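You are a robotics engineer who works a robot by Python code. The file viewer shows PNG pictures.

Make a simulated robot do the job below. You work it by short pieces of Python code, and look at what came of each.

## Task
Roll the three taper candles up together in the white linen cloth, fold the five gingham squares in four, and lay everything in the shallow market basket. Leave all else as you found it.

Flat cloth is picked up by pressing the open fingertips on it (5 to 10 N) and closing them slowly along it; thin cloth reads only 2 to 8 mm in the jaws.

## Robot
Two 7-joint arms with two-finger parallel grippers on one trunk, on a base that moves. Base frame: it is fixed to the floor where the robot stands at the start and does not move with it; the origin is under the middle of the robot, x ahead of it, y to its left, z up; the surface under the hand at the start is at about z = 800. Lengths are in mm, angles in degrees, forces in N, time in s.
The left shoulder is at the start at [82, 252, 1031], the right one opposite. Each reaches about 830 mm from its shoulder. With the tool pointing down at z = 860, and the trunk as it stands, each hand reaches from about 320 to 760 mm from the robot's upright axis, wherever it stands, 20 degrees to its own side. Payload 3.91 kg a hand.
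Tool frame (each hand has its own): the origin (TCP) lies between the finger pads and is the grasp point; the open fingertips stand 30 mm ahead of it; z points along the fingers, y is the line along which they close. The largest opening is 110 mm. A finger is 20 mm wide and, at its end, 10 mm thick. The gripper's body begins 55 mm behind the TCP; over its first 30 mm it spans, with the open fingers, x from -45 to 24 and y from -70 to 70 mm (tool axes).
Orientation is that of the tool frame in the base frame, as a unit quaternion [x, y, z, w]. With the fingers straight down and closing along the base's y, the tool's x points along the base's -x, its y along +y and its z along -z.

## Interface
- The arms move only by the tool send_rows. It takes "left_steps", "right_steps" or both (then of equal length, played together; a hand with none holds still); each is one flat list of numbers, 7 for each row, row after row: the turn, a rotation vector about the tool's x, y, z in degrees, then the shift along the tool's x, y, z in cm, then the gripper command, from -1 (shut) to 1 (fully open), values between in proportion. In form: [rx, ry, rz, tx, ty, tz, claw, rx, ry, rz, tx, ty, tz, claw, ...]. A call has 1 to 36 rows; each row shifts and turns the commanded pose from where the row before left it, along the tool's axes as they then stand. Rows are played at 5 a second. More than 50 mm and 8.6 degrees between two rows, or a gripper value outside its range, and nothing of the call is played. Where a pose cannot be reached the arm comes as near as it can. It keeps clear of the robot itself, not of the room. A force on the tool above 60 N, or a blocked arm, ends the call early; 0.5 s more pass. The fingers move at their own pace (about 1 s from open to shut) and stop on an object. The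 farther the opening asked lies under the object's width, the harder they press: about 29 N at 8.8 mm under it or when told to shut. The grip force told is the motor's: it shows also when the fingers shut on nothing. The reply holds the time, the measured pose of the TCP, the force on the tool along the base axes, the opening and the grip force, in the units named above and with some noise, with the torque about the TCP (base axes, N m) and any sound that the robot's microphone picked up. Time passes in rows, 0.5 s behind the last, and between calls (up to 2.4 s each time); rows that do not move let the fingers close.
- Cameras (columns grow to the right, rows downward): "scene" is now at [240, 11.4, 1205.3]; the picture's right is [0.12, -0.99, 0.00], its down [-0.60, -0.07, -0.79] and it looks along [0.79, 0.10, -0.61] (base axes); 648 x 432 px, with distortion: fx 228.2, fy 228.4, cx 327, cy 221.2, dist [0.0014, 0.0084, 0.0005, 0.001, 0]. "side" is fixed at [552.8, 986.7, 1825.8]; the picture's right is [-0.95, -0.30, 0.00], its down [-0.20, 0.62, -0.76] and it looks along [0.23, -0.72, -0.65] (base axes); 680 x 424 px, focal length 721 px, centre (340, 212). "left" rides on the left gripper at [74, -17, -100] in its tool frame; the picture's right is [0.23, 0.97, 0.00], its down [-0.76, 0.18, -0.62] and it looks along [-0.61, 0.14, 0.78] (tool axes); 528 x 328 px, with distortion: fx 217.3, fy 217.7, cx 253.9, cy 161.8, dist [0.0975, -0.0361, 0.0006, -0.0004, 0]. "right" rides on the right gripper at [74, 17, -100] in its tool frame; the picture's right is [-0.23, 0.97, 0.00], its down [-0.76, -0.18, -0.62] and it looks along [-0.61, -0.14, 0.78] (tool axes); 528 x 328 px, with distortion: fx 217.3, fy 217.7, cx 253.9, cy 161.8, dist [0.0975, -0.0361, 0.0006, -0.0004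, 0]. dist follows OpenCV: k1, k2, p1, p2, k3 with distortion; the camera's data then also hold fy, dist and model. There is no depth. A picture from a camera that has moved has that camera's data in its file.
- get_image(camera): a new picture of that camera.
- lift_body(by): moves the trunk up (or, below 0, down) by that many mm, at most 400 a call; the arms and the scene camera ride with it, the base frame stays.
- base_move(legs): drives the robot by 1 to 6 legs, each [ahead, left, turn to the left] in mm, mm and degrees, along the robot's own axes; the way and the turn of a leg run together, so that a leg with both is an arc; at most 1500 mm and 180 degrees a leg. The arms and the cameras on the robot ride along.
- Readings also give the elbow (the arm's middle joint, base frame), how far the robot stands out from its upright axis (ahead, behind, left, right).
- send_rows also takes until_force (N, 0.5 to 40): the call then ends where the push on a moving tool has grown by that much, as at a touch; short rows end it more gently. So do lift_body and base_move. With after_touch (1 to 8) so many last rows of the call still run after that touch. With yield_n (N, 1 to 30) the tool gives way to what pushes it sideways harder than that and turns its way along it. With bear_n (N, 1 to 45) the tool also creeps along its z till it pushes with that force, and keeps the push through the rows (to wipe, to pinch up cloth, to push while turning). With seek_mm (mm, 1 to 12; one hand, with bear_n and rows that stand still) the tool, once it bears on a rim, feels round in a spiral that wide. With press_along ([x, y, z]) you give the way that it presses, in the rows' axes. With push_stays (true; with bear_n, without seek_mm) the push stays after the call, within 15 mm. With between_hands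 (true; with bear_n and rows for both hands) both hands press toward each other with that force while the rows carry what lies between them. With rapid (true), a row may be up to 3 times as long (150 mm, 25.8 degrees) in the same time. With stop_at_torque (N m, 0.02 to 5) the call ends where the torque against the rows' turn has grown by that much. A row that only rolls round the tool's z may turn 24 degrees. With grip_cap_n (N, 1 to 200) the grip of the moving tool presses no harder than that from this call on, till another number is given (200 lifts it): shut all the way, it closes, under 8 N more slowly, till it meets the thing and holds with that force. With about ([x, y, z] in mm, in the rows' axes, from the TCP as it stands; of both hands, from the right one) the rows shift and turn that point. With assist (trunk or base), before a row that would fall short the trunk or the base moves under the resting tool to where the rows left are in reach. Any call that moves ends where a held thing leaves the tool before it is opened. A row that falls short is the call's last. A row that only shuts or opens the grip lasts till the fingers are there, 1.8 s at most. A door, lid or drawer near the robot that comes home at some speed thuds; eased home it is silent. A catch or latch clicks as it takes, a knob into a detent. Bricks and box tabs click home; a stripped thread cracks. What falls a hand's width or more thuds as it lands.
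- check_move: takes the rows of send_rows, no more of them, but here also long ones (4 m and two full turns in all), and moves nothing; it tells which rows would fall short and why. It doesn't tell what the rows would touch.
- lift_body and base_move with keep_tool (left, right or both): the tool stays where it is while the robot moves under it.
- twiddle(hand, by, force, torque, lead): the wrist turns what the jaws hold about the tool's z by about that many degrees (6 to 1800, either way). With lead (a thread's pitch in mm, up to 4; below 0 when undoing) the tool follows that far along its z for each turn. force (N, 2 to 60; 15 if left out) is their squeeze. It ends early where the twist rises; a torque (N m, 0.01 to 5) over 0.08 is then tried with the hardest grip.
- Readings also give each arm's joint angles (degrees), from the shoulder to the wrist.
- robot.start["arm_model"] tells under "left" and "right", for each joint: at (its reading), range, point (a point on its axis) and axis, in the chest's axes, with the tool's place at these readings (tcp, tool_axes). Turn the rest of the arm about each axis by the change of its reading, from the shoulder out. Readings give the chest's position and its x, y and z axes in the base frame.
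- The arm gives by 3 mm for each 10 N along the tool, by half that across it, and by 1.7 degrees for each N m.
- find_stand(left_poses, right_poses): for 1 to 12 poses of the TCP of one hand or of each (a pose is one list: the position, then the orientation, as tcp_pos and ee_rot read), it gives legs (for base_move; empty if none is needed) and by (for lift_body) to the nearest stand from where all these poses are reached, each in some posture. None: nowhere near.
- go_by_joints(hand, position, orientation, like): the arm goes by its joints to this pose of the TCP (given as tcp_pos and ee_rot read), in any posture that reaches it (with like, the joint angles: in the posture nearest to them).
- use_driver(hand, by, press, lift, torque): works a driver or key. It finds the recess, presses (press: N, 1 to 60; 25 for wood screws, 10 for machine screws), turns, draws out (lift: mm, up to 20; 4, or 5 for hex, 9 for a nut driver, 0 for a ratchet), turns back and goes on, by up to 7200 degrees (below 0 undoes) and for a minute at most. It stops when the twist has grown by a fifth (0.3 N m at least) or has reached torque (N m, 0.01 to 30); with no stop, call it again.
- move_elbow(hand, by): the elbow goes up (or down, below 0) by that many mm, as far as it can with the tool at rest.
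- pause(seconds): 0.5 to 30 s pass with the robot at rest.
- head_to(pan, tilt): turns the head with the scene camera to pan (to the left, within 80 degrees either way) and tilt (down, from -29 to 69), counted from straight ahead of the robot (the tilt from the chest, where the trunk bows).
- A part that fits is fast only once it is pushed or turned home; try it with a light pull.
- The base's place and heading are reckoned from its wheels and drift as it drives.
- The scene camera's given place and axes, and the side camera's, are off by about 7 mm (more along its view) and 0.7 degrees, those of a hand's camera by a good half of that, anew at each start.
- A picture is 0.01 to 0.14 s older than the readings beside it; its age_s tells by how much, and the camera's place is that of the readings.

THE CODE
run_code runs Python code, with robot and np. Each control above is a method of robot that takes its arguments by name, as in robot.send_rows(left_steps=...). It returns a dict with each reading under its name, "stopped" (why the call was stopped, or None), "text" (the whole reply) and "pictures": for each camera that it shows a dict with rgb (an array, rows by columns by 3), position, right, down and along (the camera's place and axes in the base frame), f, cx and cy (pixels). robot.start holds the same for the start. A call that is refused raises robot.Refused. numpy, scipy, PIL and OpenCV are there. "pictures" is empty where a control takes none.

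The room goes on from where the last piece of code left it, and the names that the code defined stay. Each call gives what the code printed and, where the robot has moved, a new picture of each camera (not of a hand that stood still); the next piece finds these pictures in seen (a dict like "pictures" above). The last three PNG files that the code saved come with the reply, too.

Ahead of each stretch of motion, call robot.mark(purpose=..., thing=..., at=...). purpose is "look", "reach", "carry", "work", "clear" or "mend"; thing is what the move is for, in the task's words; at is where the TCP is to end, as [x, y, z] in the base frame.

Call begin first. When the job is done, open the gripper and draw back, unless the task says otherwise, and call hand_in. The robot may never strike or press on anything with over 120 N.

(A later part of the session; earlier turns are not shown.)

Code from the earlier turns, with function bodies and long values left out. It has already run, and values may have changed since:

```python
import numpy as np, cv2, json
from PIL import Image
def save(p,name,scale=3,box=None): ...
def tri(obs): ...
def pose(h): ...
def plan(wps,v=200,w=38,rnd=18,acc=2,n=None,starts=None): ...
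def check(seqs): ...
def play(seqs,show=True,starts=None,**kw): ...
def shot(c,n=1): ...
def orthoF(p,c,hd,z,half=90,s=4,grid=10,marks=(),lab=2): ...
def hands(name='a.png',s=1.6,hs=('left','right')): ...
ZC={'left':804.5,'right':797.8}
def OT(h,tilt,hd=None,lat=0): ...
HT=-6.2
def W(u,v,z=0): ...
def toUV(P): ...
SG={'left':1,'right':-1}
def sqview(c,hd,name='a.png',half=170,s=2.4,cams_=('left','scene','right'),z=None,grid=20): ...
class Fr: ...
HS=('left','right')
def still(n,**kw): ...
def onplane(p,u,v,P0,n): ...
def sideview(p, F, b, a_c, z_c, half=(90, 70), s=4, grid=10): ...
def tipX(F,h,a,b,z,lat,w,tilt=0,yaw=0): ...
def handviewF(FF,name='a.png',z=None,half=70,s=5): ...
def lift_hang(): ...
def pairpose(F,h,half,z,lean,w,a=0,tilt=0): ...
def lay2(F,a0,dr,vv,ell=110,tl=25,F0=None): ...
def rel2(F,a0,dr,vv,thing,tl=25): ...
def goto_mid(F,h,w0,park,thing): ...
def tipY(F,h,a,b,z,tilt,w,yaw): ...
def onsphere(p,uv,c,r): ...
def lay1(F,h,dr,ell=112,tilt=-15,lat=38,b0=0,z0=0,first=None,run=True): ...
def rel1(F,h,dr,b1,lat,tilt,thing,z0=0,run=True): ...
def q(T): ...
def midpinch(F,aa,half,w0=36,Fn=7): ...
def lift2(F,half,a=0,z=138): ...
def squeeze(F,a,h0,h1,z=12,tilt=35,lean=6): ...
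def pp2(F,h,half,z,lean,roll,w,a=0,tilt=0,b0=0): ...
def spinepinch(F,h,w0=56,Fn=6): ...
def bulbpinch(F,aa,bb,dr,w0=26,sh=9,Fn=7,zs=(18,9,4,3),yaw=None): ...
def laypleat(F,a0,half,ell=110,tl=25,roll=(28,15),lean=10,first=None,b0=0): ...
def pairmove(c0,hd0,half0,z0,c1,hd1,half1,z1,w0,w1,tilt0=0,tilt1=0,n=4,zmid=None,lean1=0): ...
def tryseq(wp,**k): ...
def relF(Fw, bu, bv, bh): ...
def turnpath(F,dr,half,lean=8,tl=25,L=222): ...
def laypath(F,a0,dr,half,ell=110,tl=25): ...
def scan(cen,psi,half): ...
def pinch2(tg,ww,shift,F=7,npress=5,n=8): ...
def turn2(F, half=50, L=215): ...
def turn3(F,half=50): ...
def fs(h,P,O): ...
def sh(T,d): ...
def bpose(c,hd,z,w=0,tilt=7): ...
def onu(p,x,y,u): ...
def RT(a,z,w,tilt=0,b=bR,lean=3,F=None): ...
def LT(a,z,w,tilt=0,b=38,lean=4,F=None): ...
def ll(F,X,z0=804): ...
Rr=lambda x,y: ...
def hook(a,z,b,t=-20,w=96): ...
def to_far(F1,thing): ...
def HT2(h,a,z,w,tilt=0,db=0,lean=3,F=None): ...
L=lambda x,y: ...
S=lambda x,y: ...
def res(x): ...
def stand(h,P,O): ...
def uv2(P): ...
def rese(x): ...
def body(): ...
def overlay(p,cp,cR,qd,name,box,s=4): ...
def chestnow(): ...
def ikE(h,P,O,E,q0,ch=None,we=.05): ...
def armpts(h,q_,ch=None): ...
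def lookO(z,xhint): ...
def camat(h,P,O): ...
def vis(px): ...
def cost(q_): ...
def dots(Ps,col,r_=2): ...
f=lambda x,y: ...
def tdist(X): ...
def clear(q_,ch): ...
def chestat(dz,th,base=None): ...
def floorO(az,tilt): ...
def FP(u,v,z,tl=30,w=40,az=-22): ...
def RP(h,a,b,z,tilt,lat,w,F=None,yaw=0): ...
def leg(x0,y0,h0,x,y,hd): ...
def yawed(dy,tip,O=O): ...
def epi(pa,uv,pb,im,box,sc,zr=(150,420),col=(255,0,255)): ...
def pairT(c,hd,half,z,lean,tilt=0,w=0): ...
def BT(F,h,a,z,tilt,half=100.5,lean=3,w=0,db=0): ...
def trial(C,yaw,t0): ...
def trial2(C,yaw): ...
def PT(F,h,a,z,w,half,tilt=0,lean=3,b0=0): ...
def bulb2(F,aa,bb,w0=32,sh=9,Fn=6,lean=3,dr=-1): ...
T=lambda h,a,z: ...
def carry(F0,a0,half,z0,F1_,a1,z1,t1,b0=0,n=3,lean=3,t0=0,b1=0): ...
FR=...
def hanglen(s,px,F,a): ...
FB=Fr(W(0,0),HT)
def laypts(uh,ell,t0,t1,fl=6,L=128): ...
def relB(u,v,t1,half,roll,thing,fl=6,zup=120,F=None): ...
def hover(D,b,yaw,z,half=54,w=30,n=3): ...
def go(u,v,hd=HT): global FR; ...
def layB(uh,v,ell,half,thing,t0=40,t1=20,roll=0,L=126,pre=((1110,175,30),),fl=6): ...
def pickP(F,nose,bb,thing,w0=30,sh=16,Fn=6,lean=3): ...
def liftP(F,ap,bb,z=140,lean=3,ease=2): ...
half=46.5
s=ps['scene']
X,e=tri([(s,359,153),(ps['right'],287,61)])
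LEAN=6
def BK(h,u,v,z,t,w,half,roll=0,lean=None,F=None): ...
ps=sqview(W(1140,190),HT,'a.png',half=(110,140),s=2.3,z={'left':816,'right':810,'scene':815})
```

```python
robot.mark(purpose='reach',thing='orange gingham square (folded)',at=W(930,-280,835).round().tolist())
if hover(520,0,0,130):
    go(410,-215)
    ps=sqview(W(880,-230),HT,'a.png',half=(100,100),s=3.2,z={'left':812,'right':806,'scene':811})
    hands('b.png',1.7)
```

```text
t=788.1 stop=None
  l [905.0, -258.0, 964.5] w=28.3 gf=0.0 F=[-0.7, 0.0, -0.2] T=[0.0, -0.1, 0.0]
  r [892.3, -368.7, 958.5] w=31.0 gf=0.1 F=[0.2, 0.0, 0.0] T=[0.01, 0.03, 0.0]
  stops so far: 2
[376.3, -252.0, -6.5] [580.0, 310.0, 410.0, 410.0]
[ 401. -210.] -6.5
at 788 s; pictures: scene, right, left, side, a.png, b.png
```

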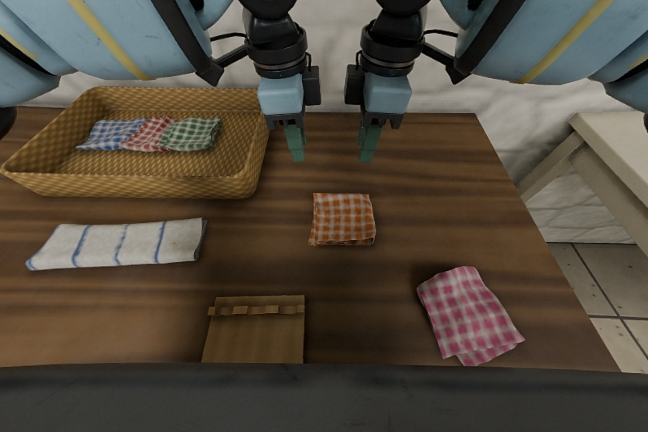

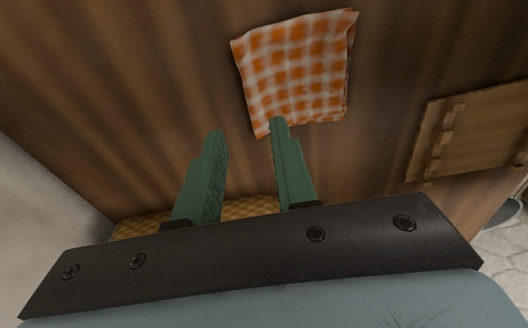

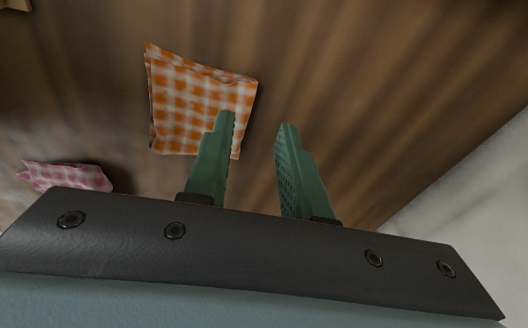

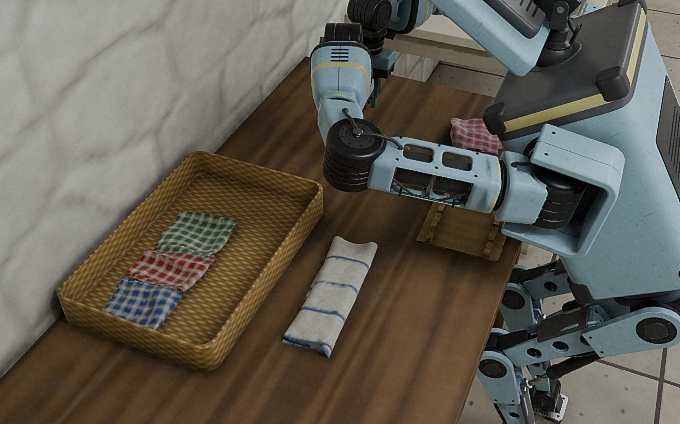

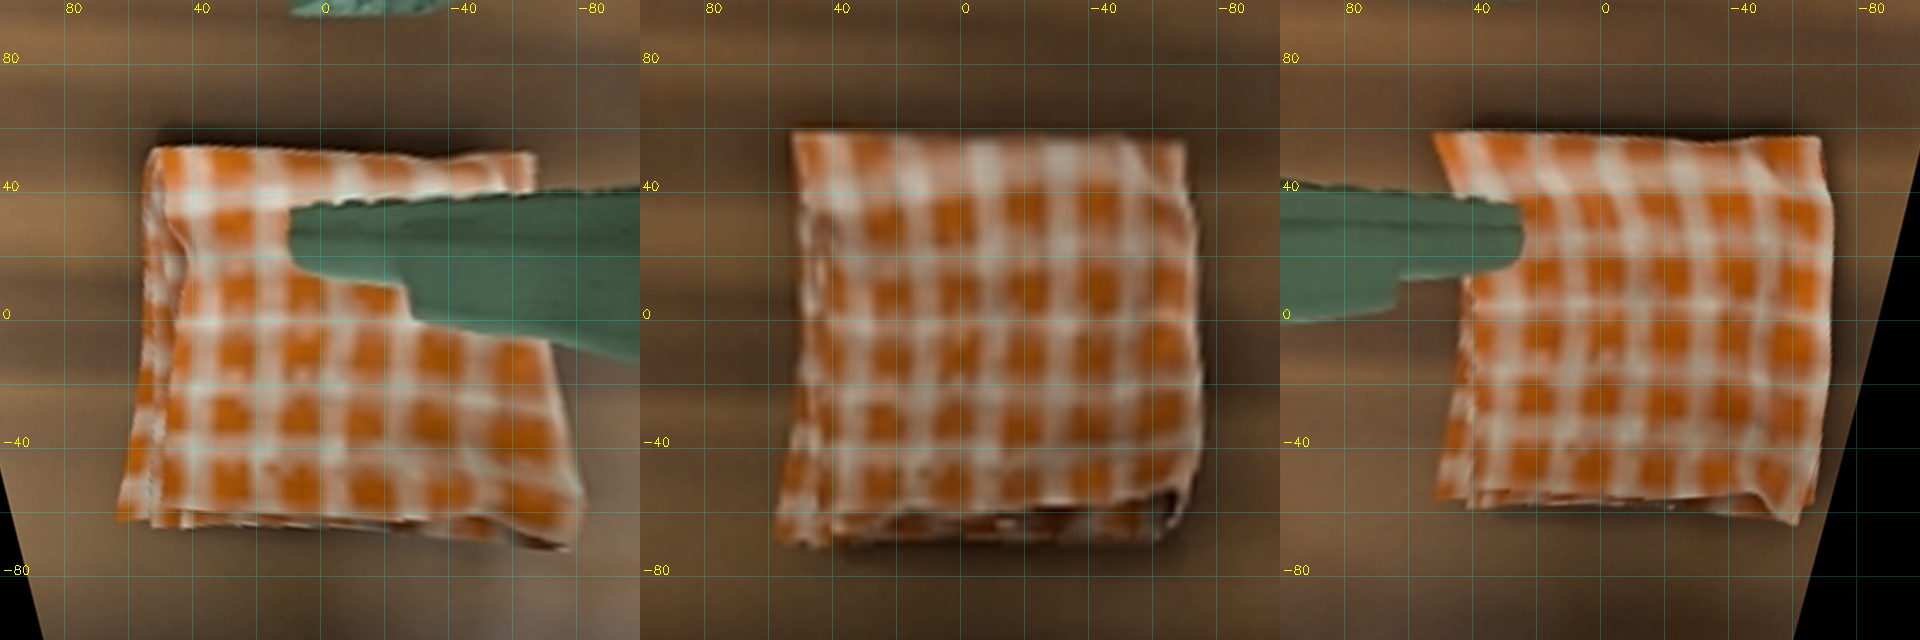

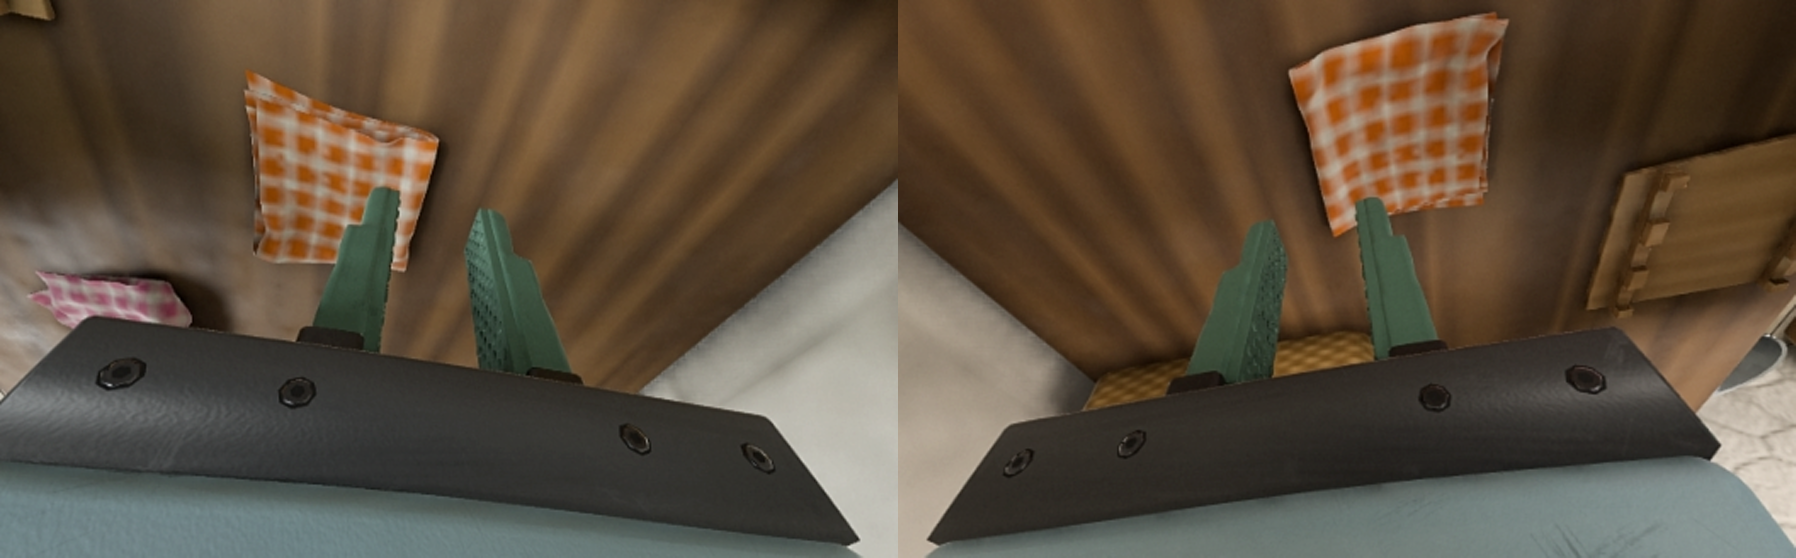

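```python
FP_=Fr(W(880,-230),HT); bb={'left':42,'right':-59}
ap=pickP(FP_,{'left':55,'right':58},bb,'orange gingham square (folded)',lean=3)
hands('a.png',1.7)
```

```text
t=793.3 stop=None
  l [881.7, -284.2, 837.1] w=3.8 gf=7.6 F=[0.5, -1.1, 5.4] T=[0.0, -0.11, -0.01]
  r [873.7, -386.9, 827.5] w=6.2 gf=4.9 F=[1.6, 0.8, 6.0] T=[0.05, 0.02, 0.01]
  left_mean force: [0.74, -1.06, 6.4]
  right_mean force: [1.65, 0.76, 5.62]
  left joints allow a turn about the tool's z of: [150.0, -180.0]
  right joints allow a turn about the tool's z of: [190.0, -150.0]
  stops so far: 2
at 793 s; pictures: scene, right, left, side, a.png
```

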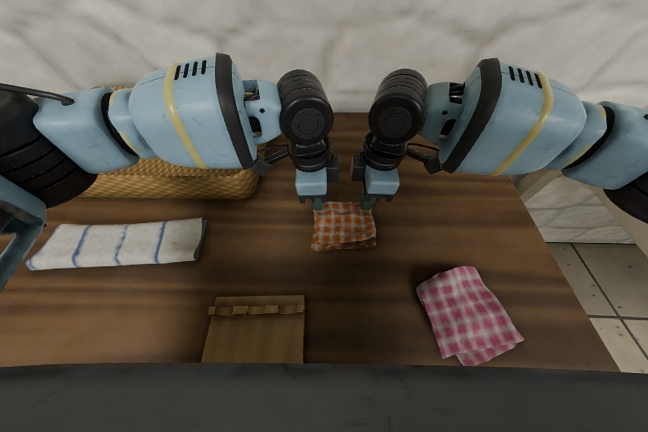

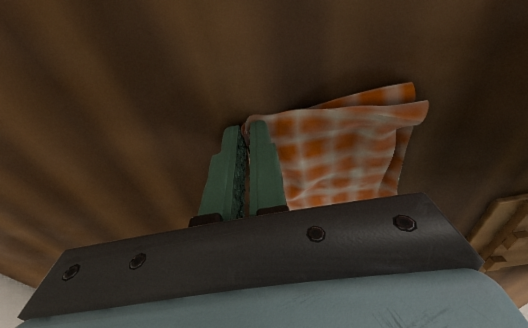

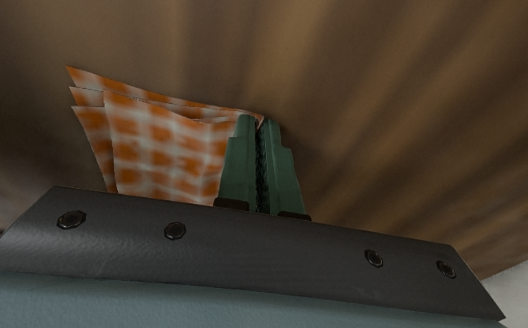

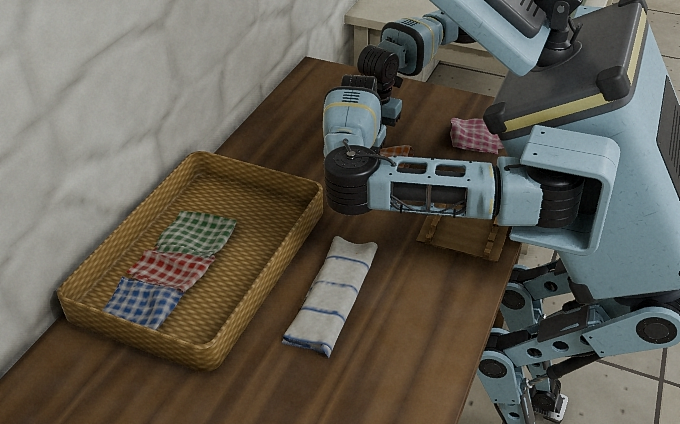

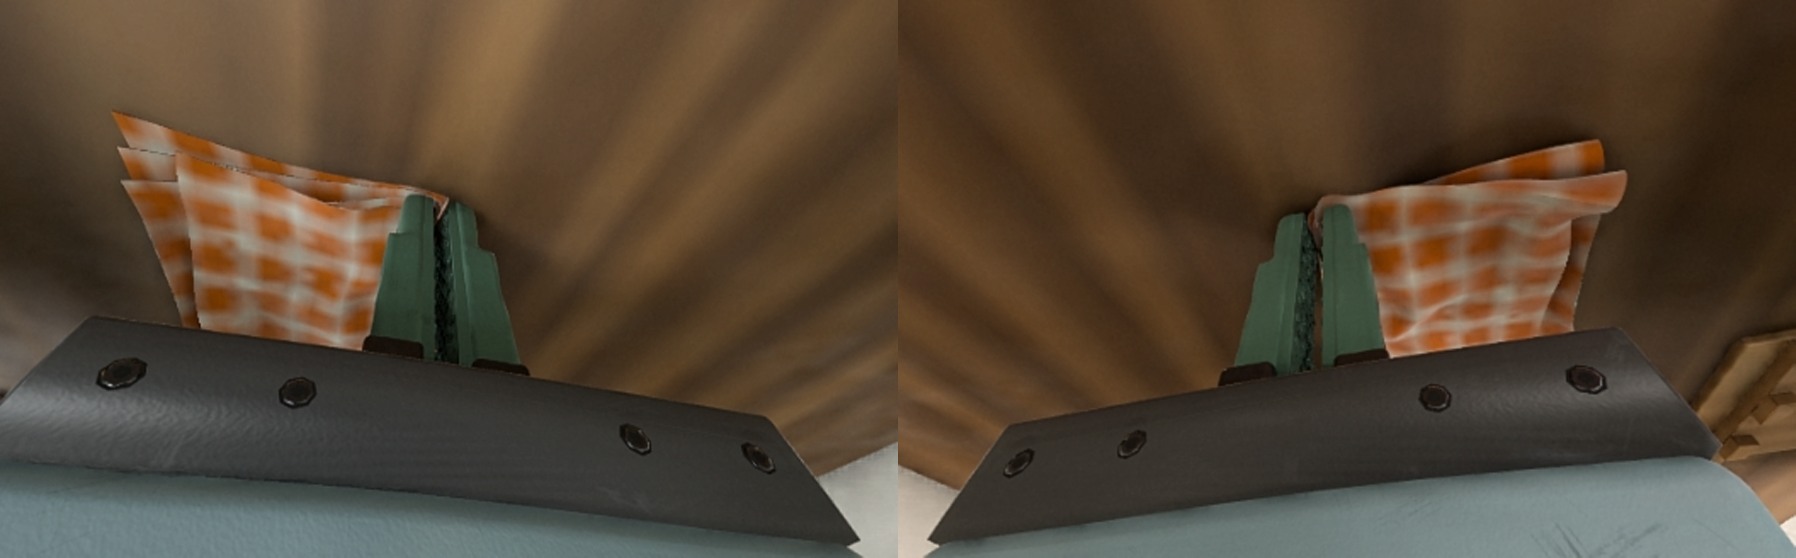

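```python
robot.mark(purpose='carry',thing='orange gingham square (folded), into the basket',at=W(1085,0,850).round().tolist())
am=liftP(FP_,ap,bb,lean=3,ease=1.5)
hands('a.png',1.7)
```

```text
t=795.8 stop=None
  l [855.3, -282.5, 971.9] w=3.2 gf=5.8 F=[-0.7, -0.5, -0.4] T=[0.05, -0.08, -0.01]
  r [844.8, -382.3, 965.2] w=2.6 gf=28.8 F=[0.1, 0.1, -0.2] T=[0.01, 0.02, 0.0]
  left joints allow a turn about the tool's z of: [160.0, -200.0]
  right joints allow a turn about the tool's z of: [150.0, -160.0]
  stops so far: 2
at 796 s; pictures: scene, right, left, side, a.png
```

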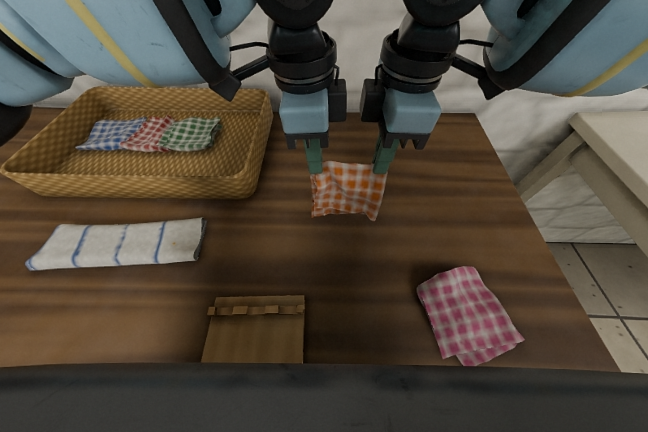

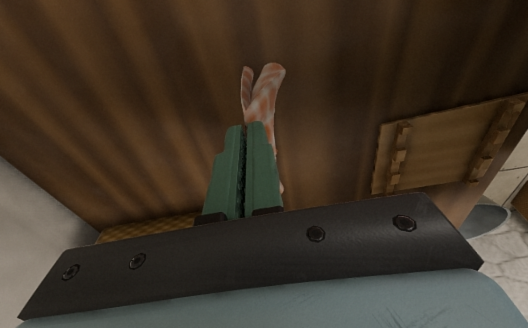

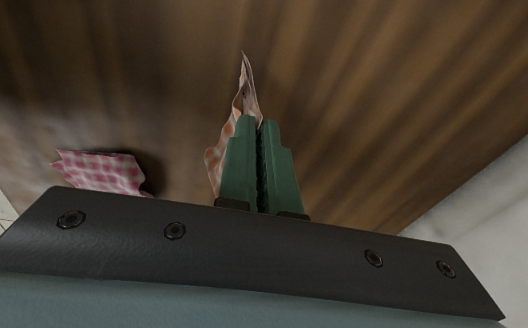

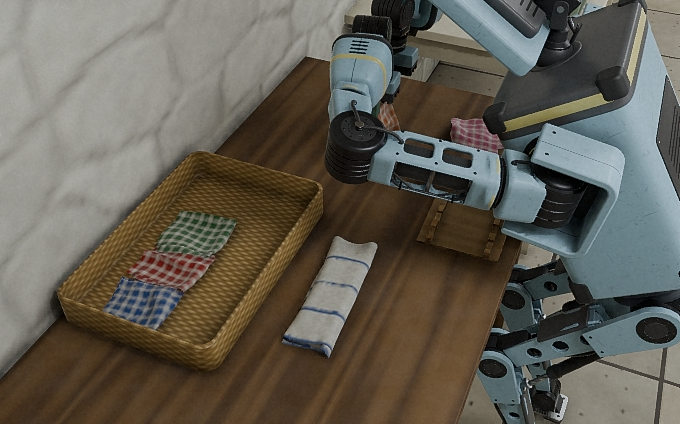

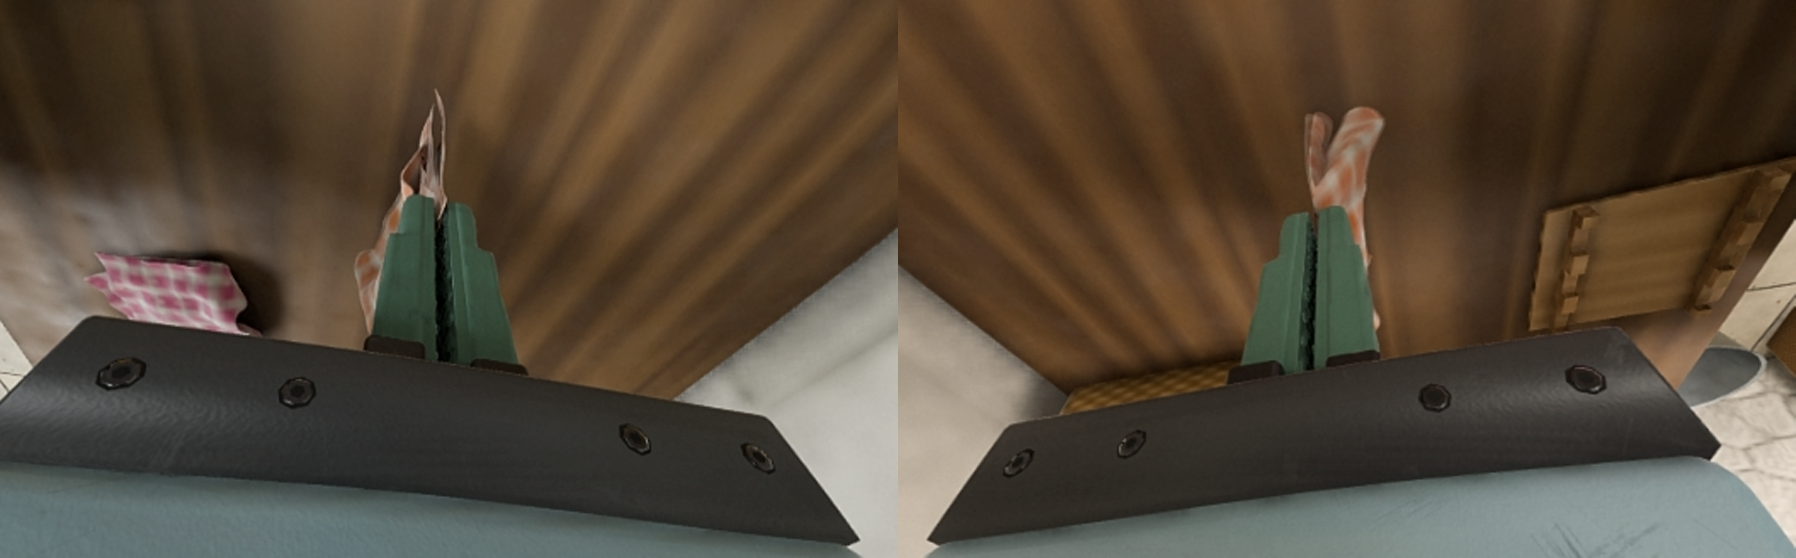

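```python
half=49
sq=plan(carry(FP_,am,half,140,FR,560,215,14,b0=-8.5,lean=3,n=2),v=140,w=30,rnd=35); c=check(sq); print(len(sq['left']),c)
if 'every row' in c:
    r=play(sq); go(412,45)
    ps={k:shot(k,2) for k in('left','scene','right')}
    Image.fromarray(np.hstack([orthoF(ps[k],W(1090,70),HT,zz,(190,150),2.1,20,lab=2) for k,zz in(('left',812),('scene',877),('right',872))])).save('a.png')
    s=ps['scene']; save(s,'s.png',6,(200,60,420,210))
    for h in HS: P,O=pose(h); print(ll(FR,P+O[:,2]*30,ZC[h]))
```

```text
6 every row is in reach
t=798.1 stop=None
  l [932.2, -263.8, 1048.3] w=3.2 gf=5.7 F=[-1.0, -0.9, -0.4] T=[0.03, -0.11, 0.01]
  r [919.5, -365.1, 1041.6] w=2.6 gf=29.4 F=[0.1, 0.5, -0.3] T=[0.03, 0.02, 0.0]
  left joints allow a turn about the tool's z of: [150.0, -190.0]
  right joints allow a turn about the tool's z of: [150.0, -150.0]
  stops so far: 2
t=801.3 stop=None
  l [971.5, -17.1, 1047.9] w=3.2 gf=5.8 F=[-1.1, -0.6, -0.1] T=[0.0, -0.1, 0.0]
  r [959.2, -118.5, 1041.4] w=2.6 gf=28.9 F=[0.1, 0.8, -0.2] T=[0.0, 0.02, -0.01]
  stops so far: 2
[416.0, -9.7, -6.4] [600.0, 310.0, 410.0, 400.0]
[415.  35.] -6.4
[560.1  52.8 214.2]
[559.2 -46.  214.4]
at 801 s; pictures: scene, right, left, side, a.png, s.png
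```

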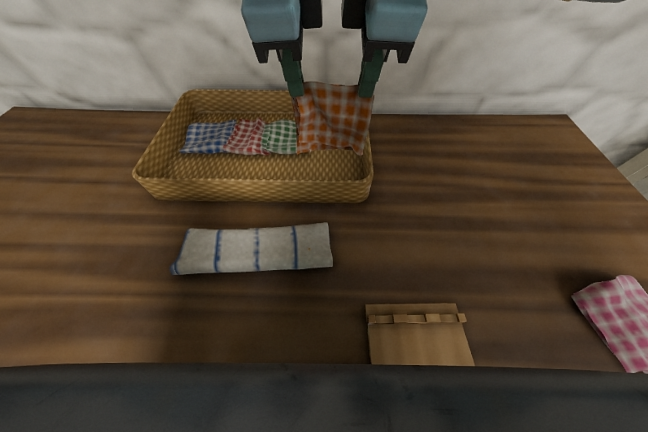

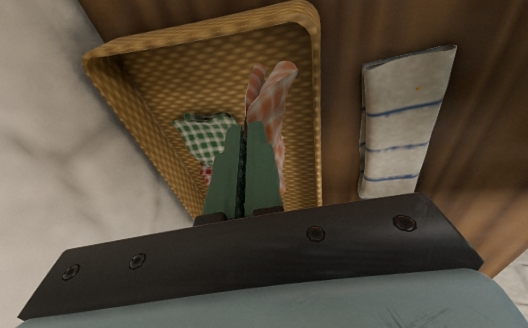

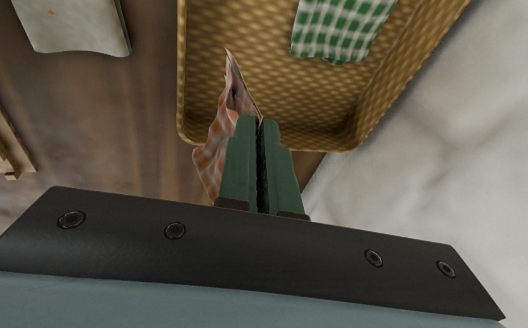

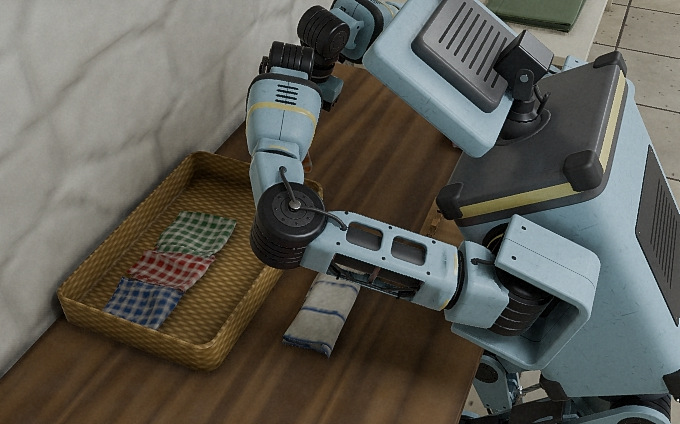

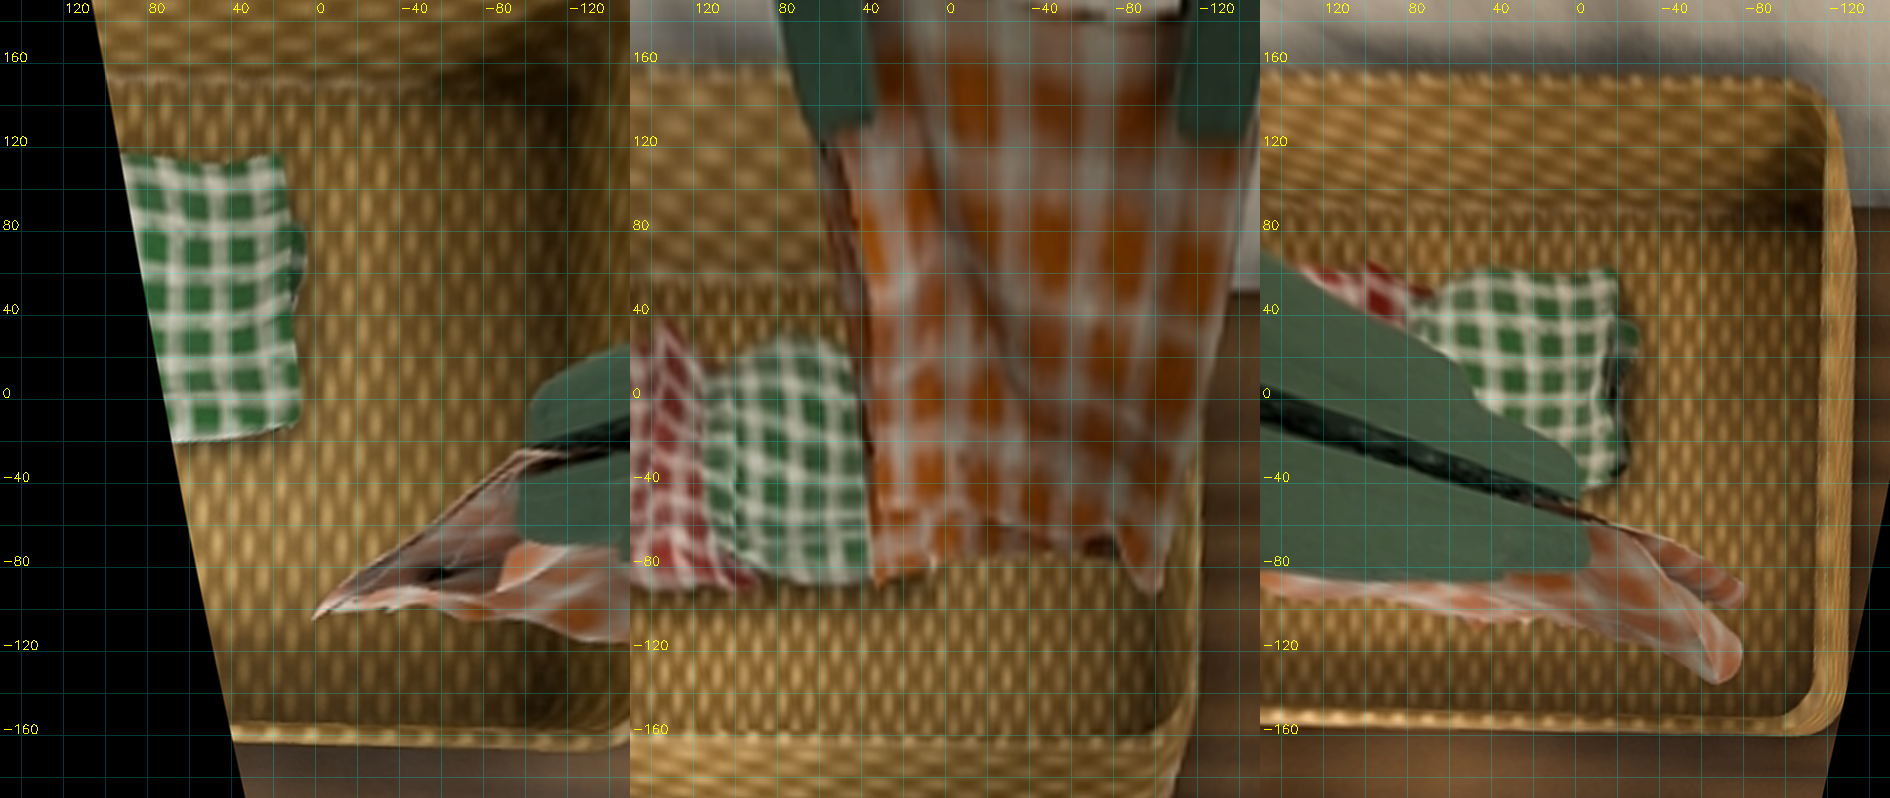

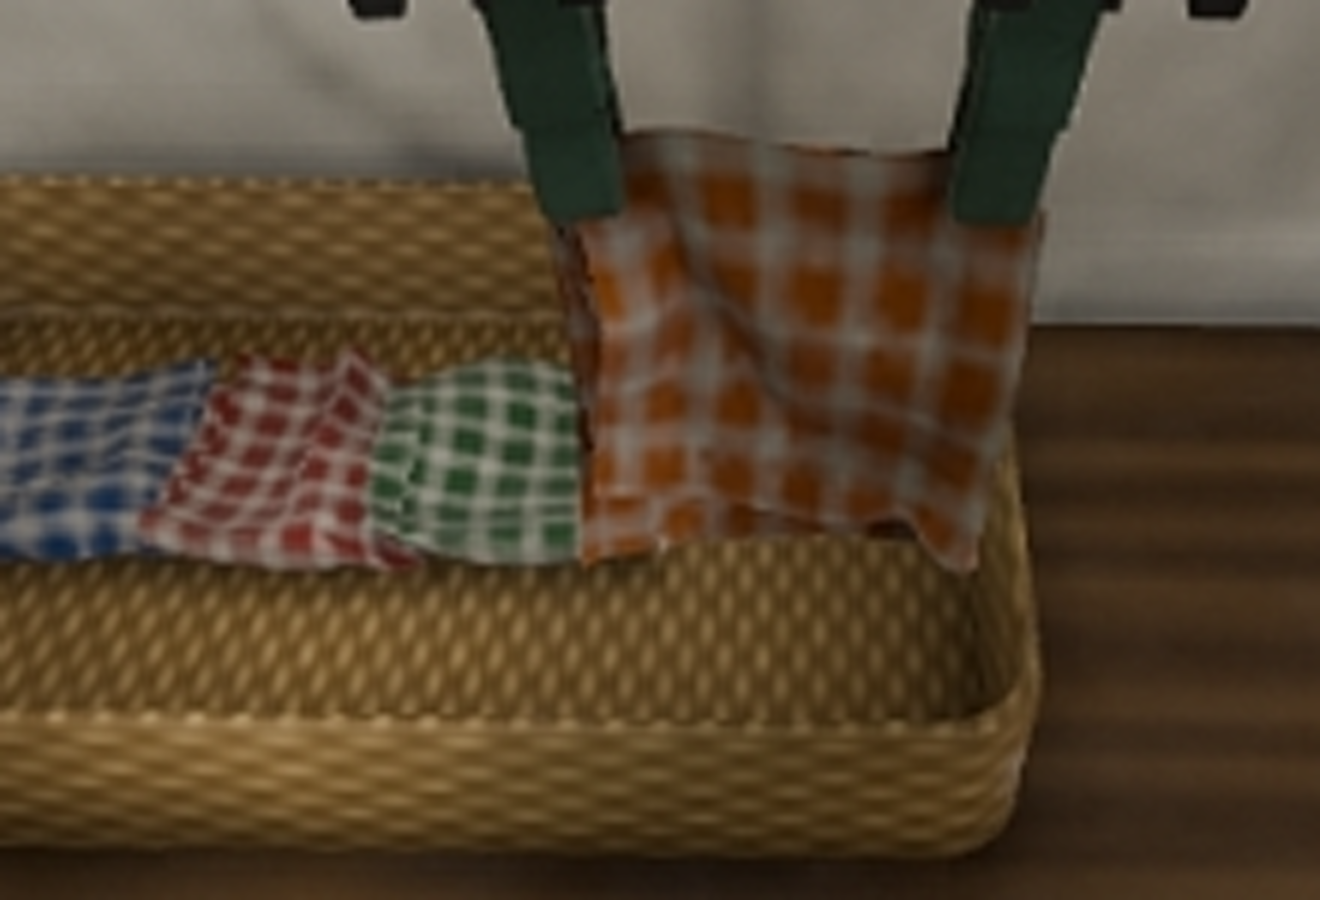

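```python
for px in[(298,153),(330,149),(361,155)]: print(hanglen(s,px,FR,548),hanglen(s,px,FR,560))
LEAN=3
r=layB(1214,38,104,half,'orange gingham square (folded)',t0=38,t1=18,fl=11,L=127,roll=-3)
hands('a.png',1.7)
```

```text
[548.   60.1 110.3] [560.   62.2  99.9]
[548.    0.7 119.7] [560.    0.6 109.6]
[548.  -57.4 105.8] [560.  -59.5  95.2]
t=807.5 stop=None
  l [1081.1, -26.0, 855.9] w=3.2 gf=6.0 F=[-0.8, -0.2, 0.1] T=[-0.02, -0.11, 0.01]
  r [1070.3, -126.8, 849.0] w=2.6 gf=28.6 F=[0.0, 0.3, -0.1] T=[0.02, 0.0, 0.0]
  left joints allow a turn about the tool's z of: [140.0, -150.0]
  right joints allow a turn about the tool's z of: [240.0, -140.0]
  stops so far: 2
at 807 s; pictures: scene, right, left, side, a.png
```

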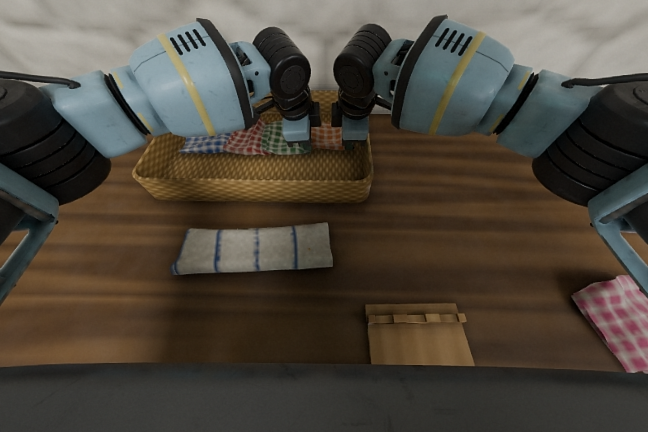

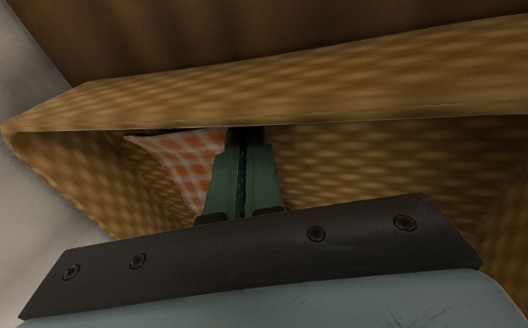

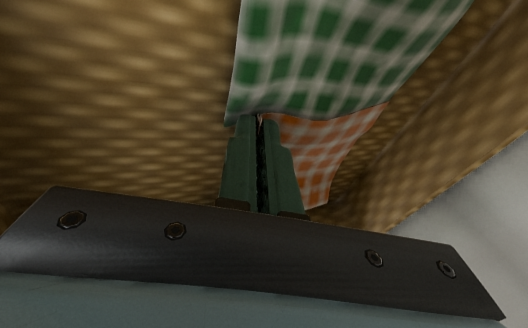

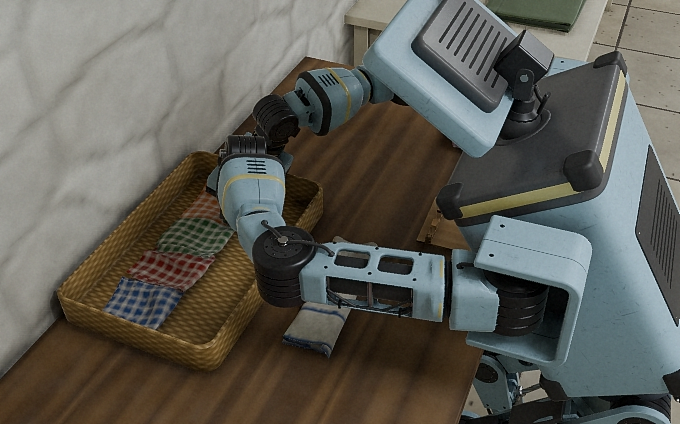

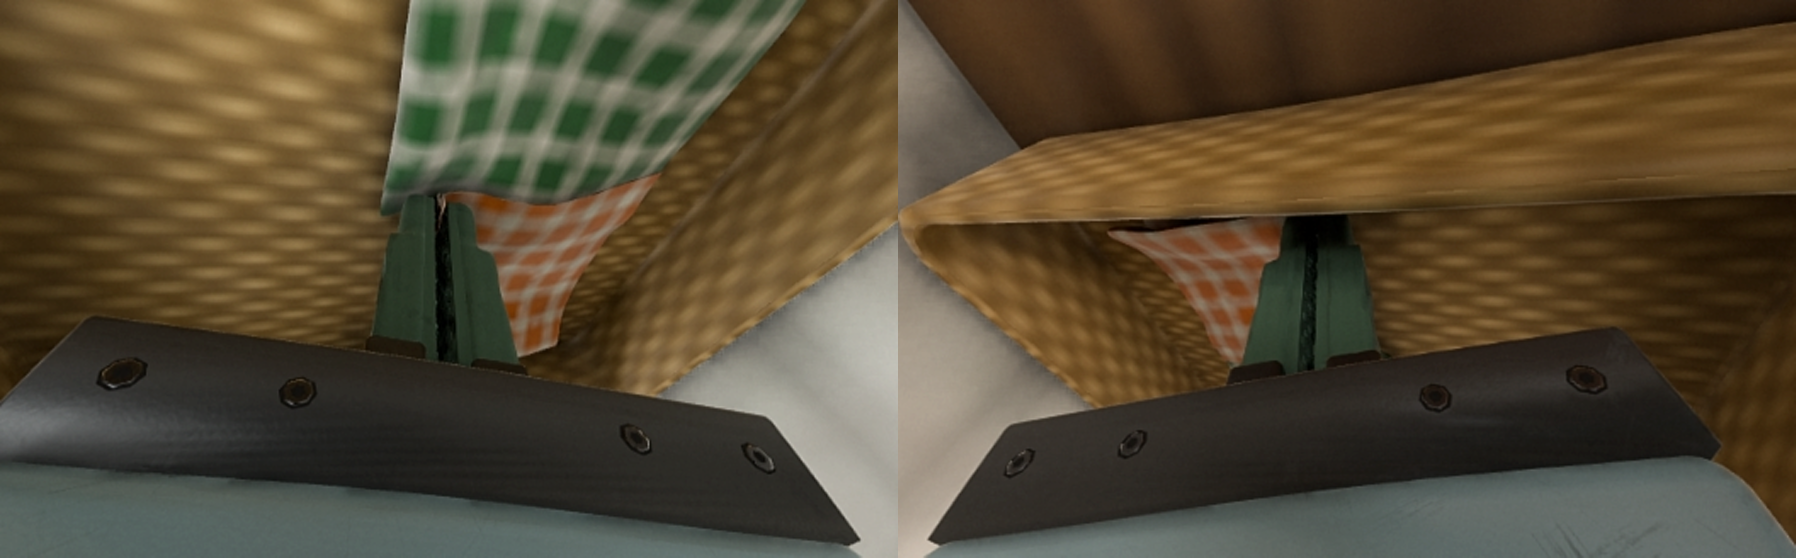

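```python
r=relB(1087,38,18,half,-3,'orange gingham square',fl=11,zup=115)
ps=sqview(W(1140,60),HT,'a.png',half=(110,120),s=2.6,z={'left':816,'right':810,'scene':815})
hands('b.png',1.8)
```

```text
t=809.4 stop=None
  l [1066.1, -25.8, 959.6] w=28.3 gf=0.0 F=[-1.0, 0.3, -0.2] T=[-0.04, -0.13, -0.01]
  r [1054.8, -128.4, 952.4] w=30.6 gf=0.1 F=[0.0, -0.2, -0.1] T=[0.04, -0.01, 0.0]
  left joints allow a turn about the tool's z of: [140.0, -220.0]
  right joints allow a turn about the tool's z of: [150.0, -140.0]
  stops so far: 2
at 809 s; pictures: scene, right, left, side, a.png, b.png
```

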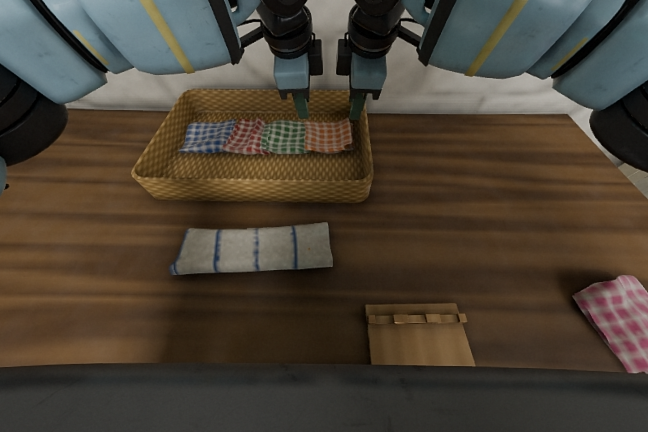

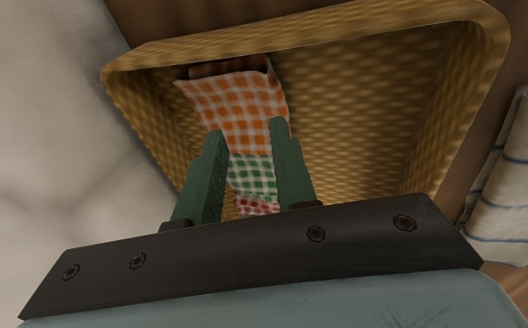

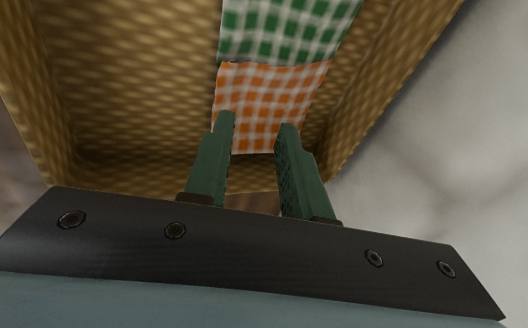

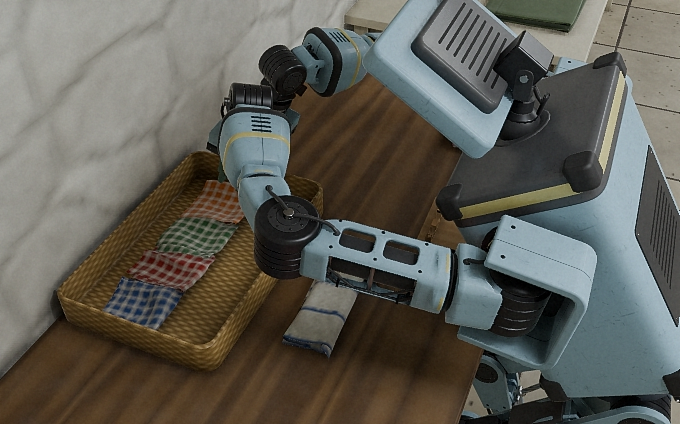

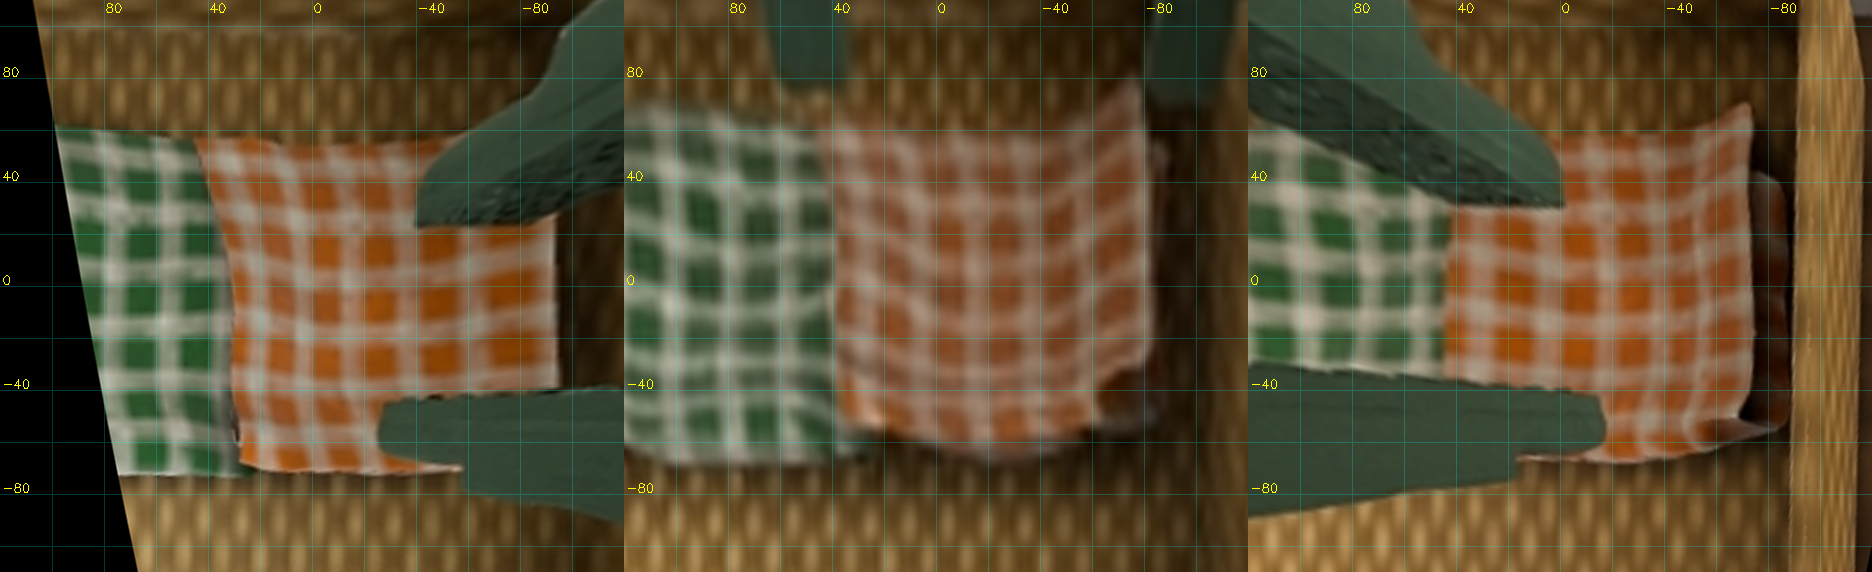

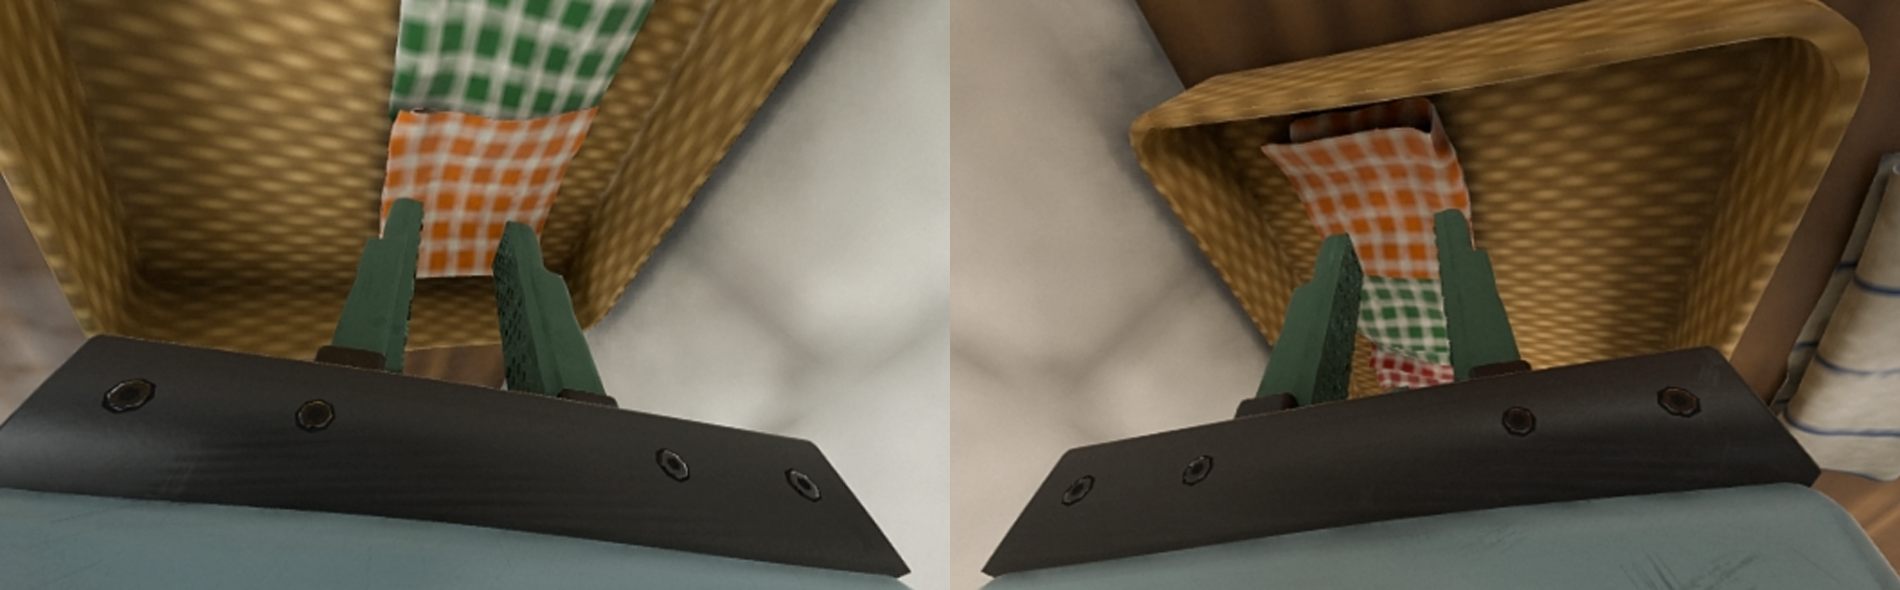

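```python
robot.mark(purpose='reach',thing='pink gingham square (folded)',at=W(760,-450,835).round().tolist())
if hover(455,-15,20,130):
    go(280,-390)
    ps=sqview(W(690,-430),HT+20,'a.png',half=(100,100),s=3.2,z={'left':812,'right':806,'scene':811})
    hands('b.png',1.7)
```

```text
t=815.8 stop=None
  l [676.7, -429.8, 964.0] w=28.3 gf=0.0 F=[-0.8, 0.0, 0.0] T=[0.01, -0.11, 0.0]
  r [702.9, -538.6, 958.1] w=30.6 gf=0.1 F=[-0.1, 0.3, 0.0] T=[-0.02, -0.01, -0.01]
  stops so far: 2
[240.2, -415.3, -6.2] [540.0, 310.0, 410.0, 430.0]
[ 284. -387.] -6.2
at 816 s; pictures: scene, right, left, side, a.png, b.png
```

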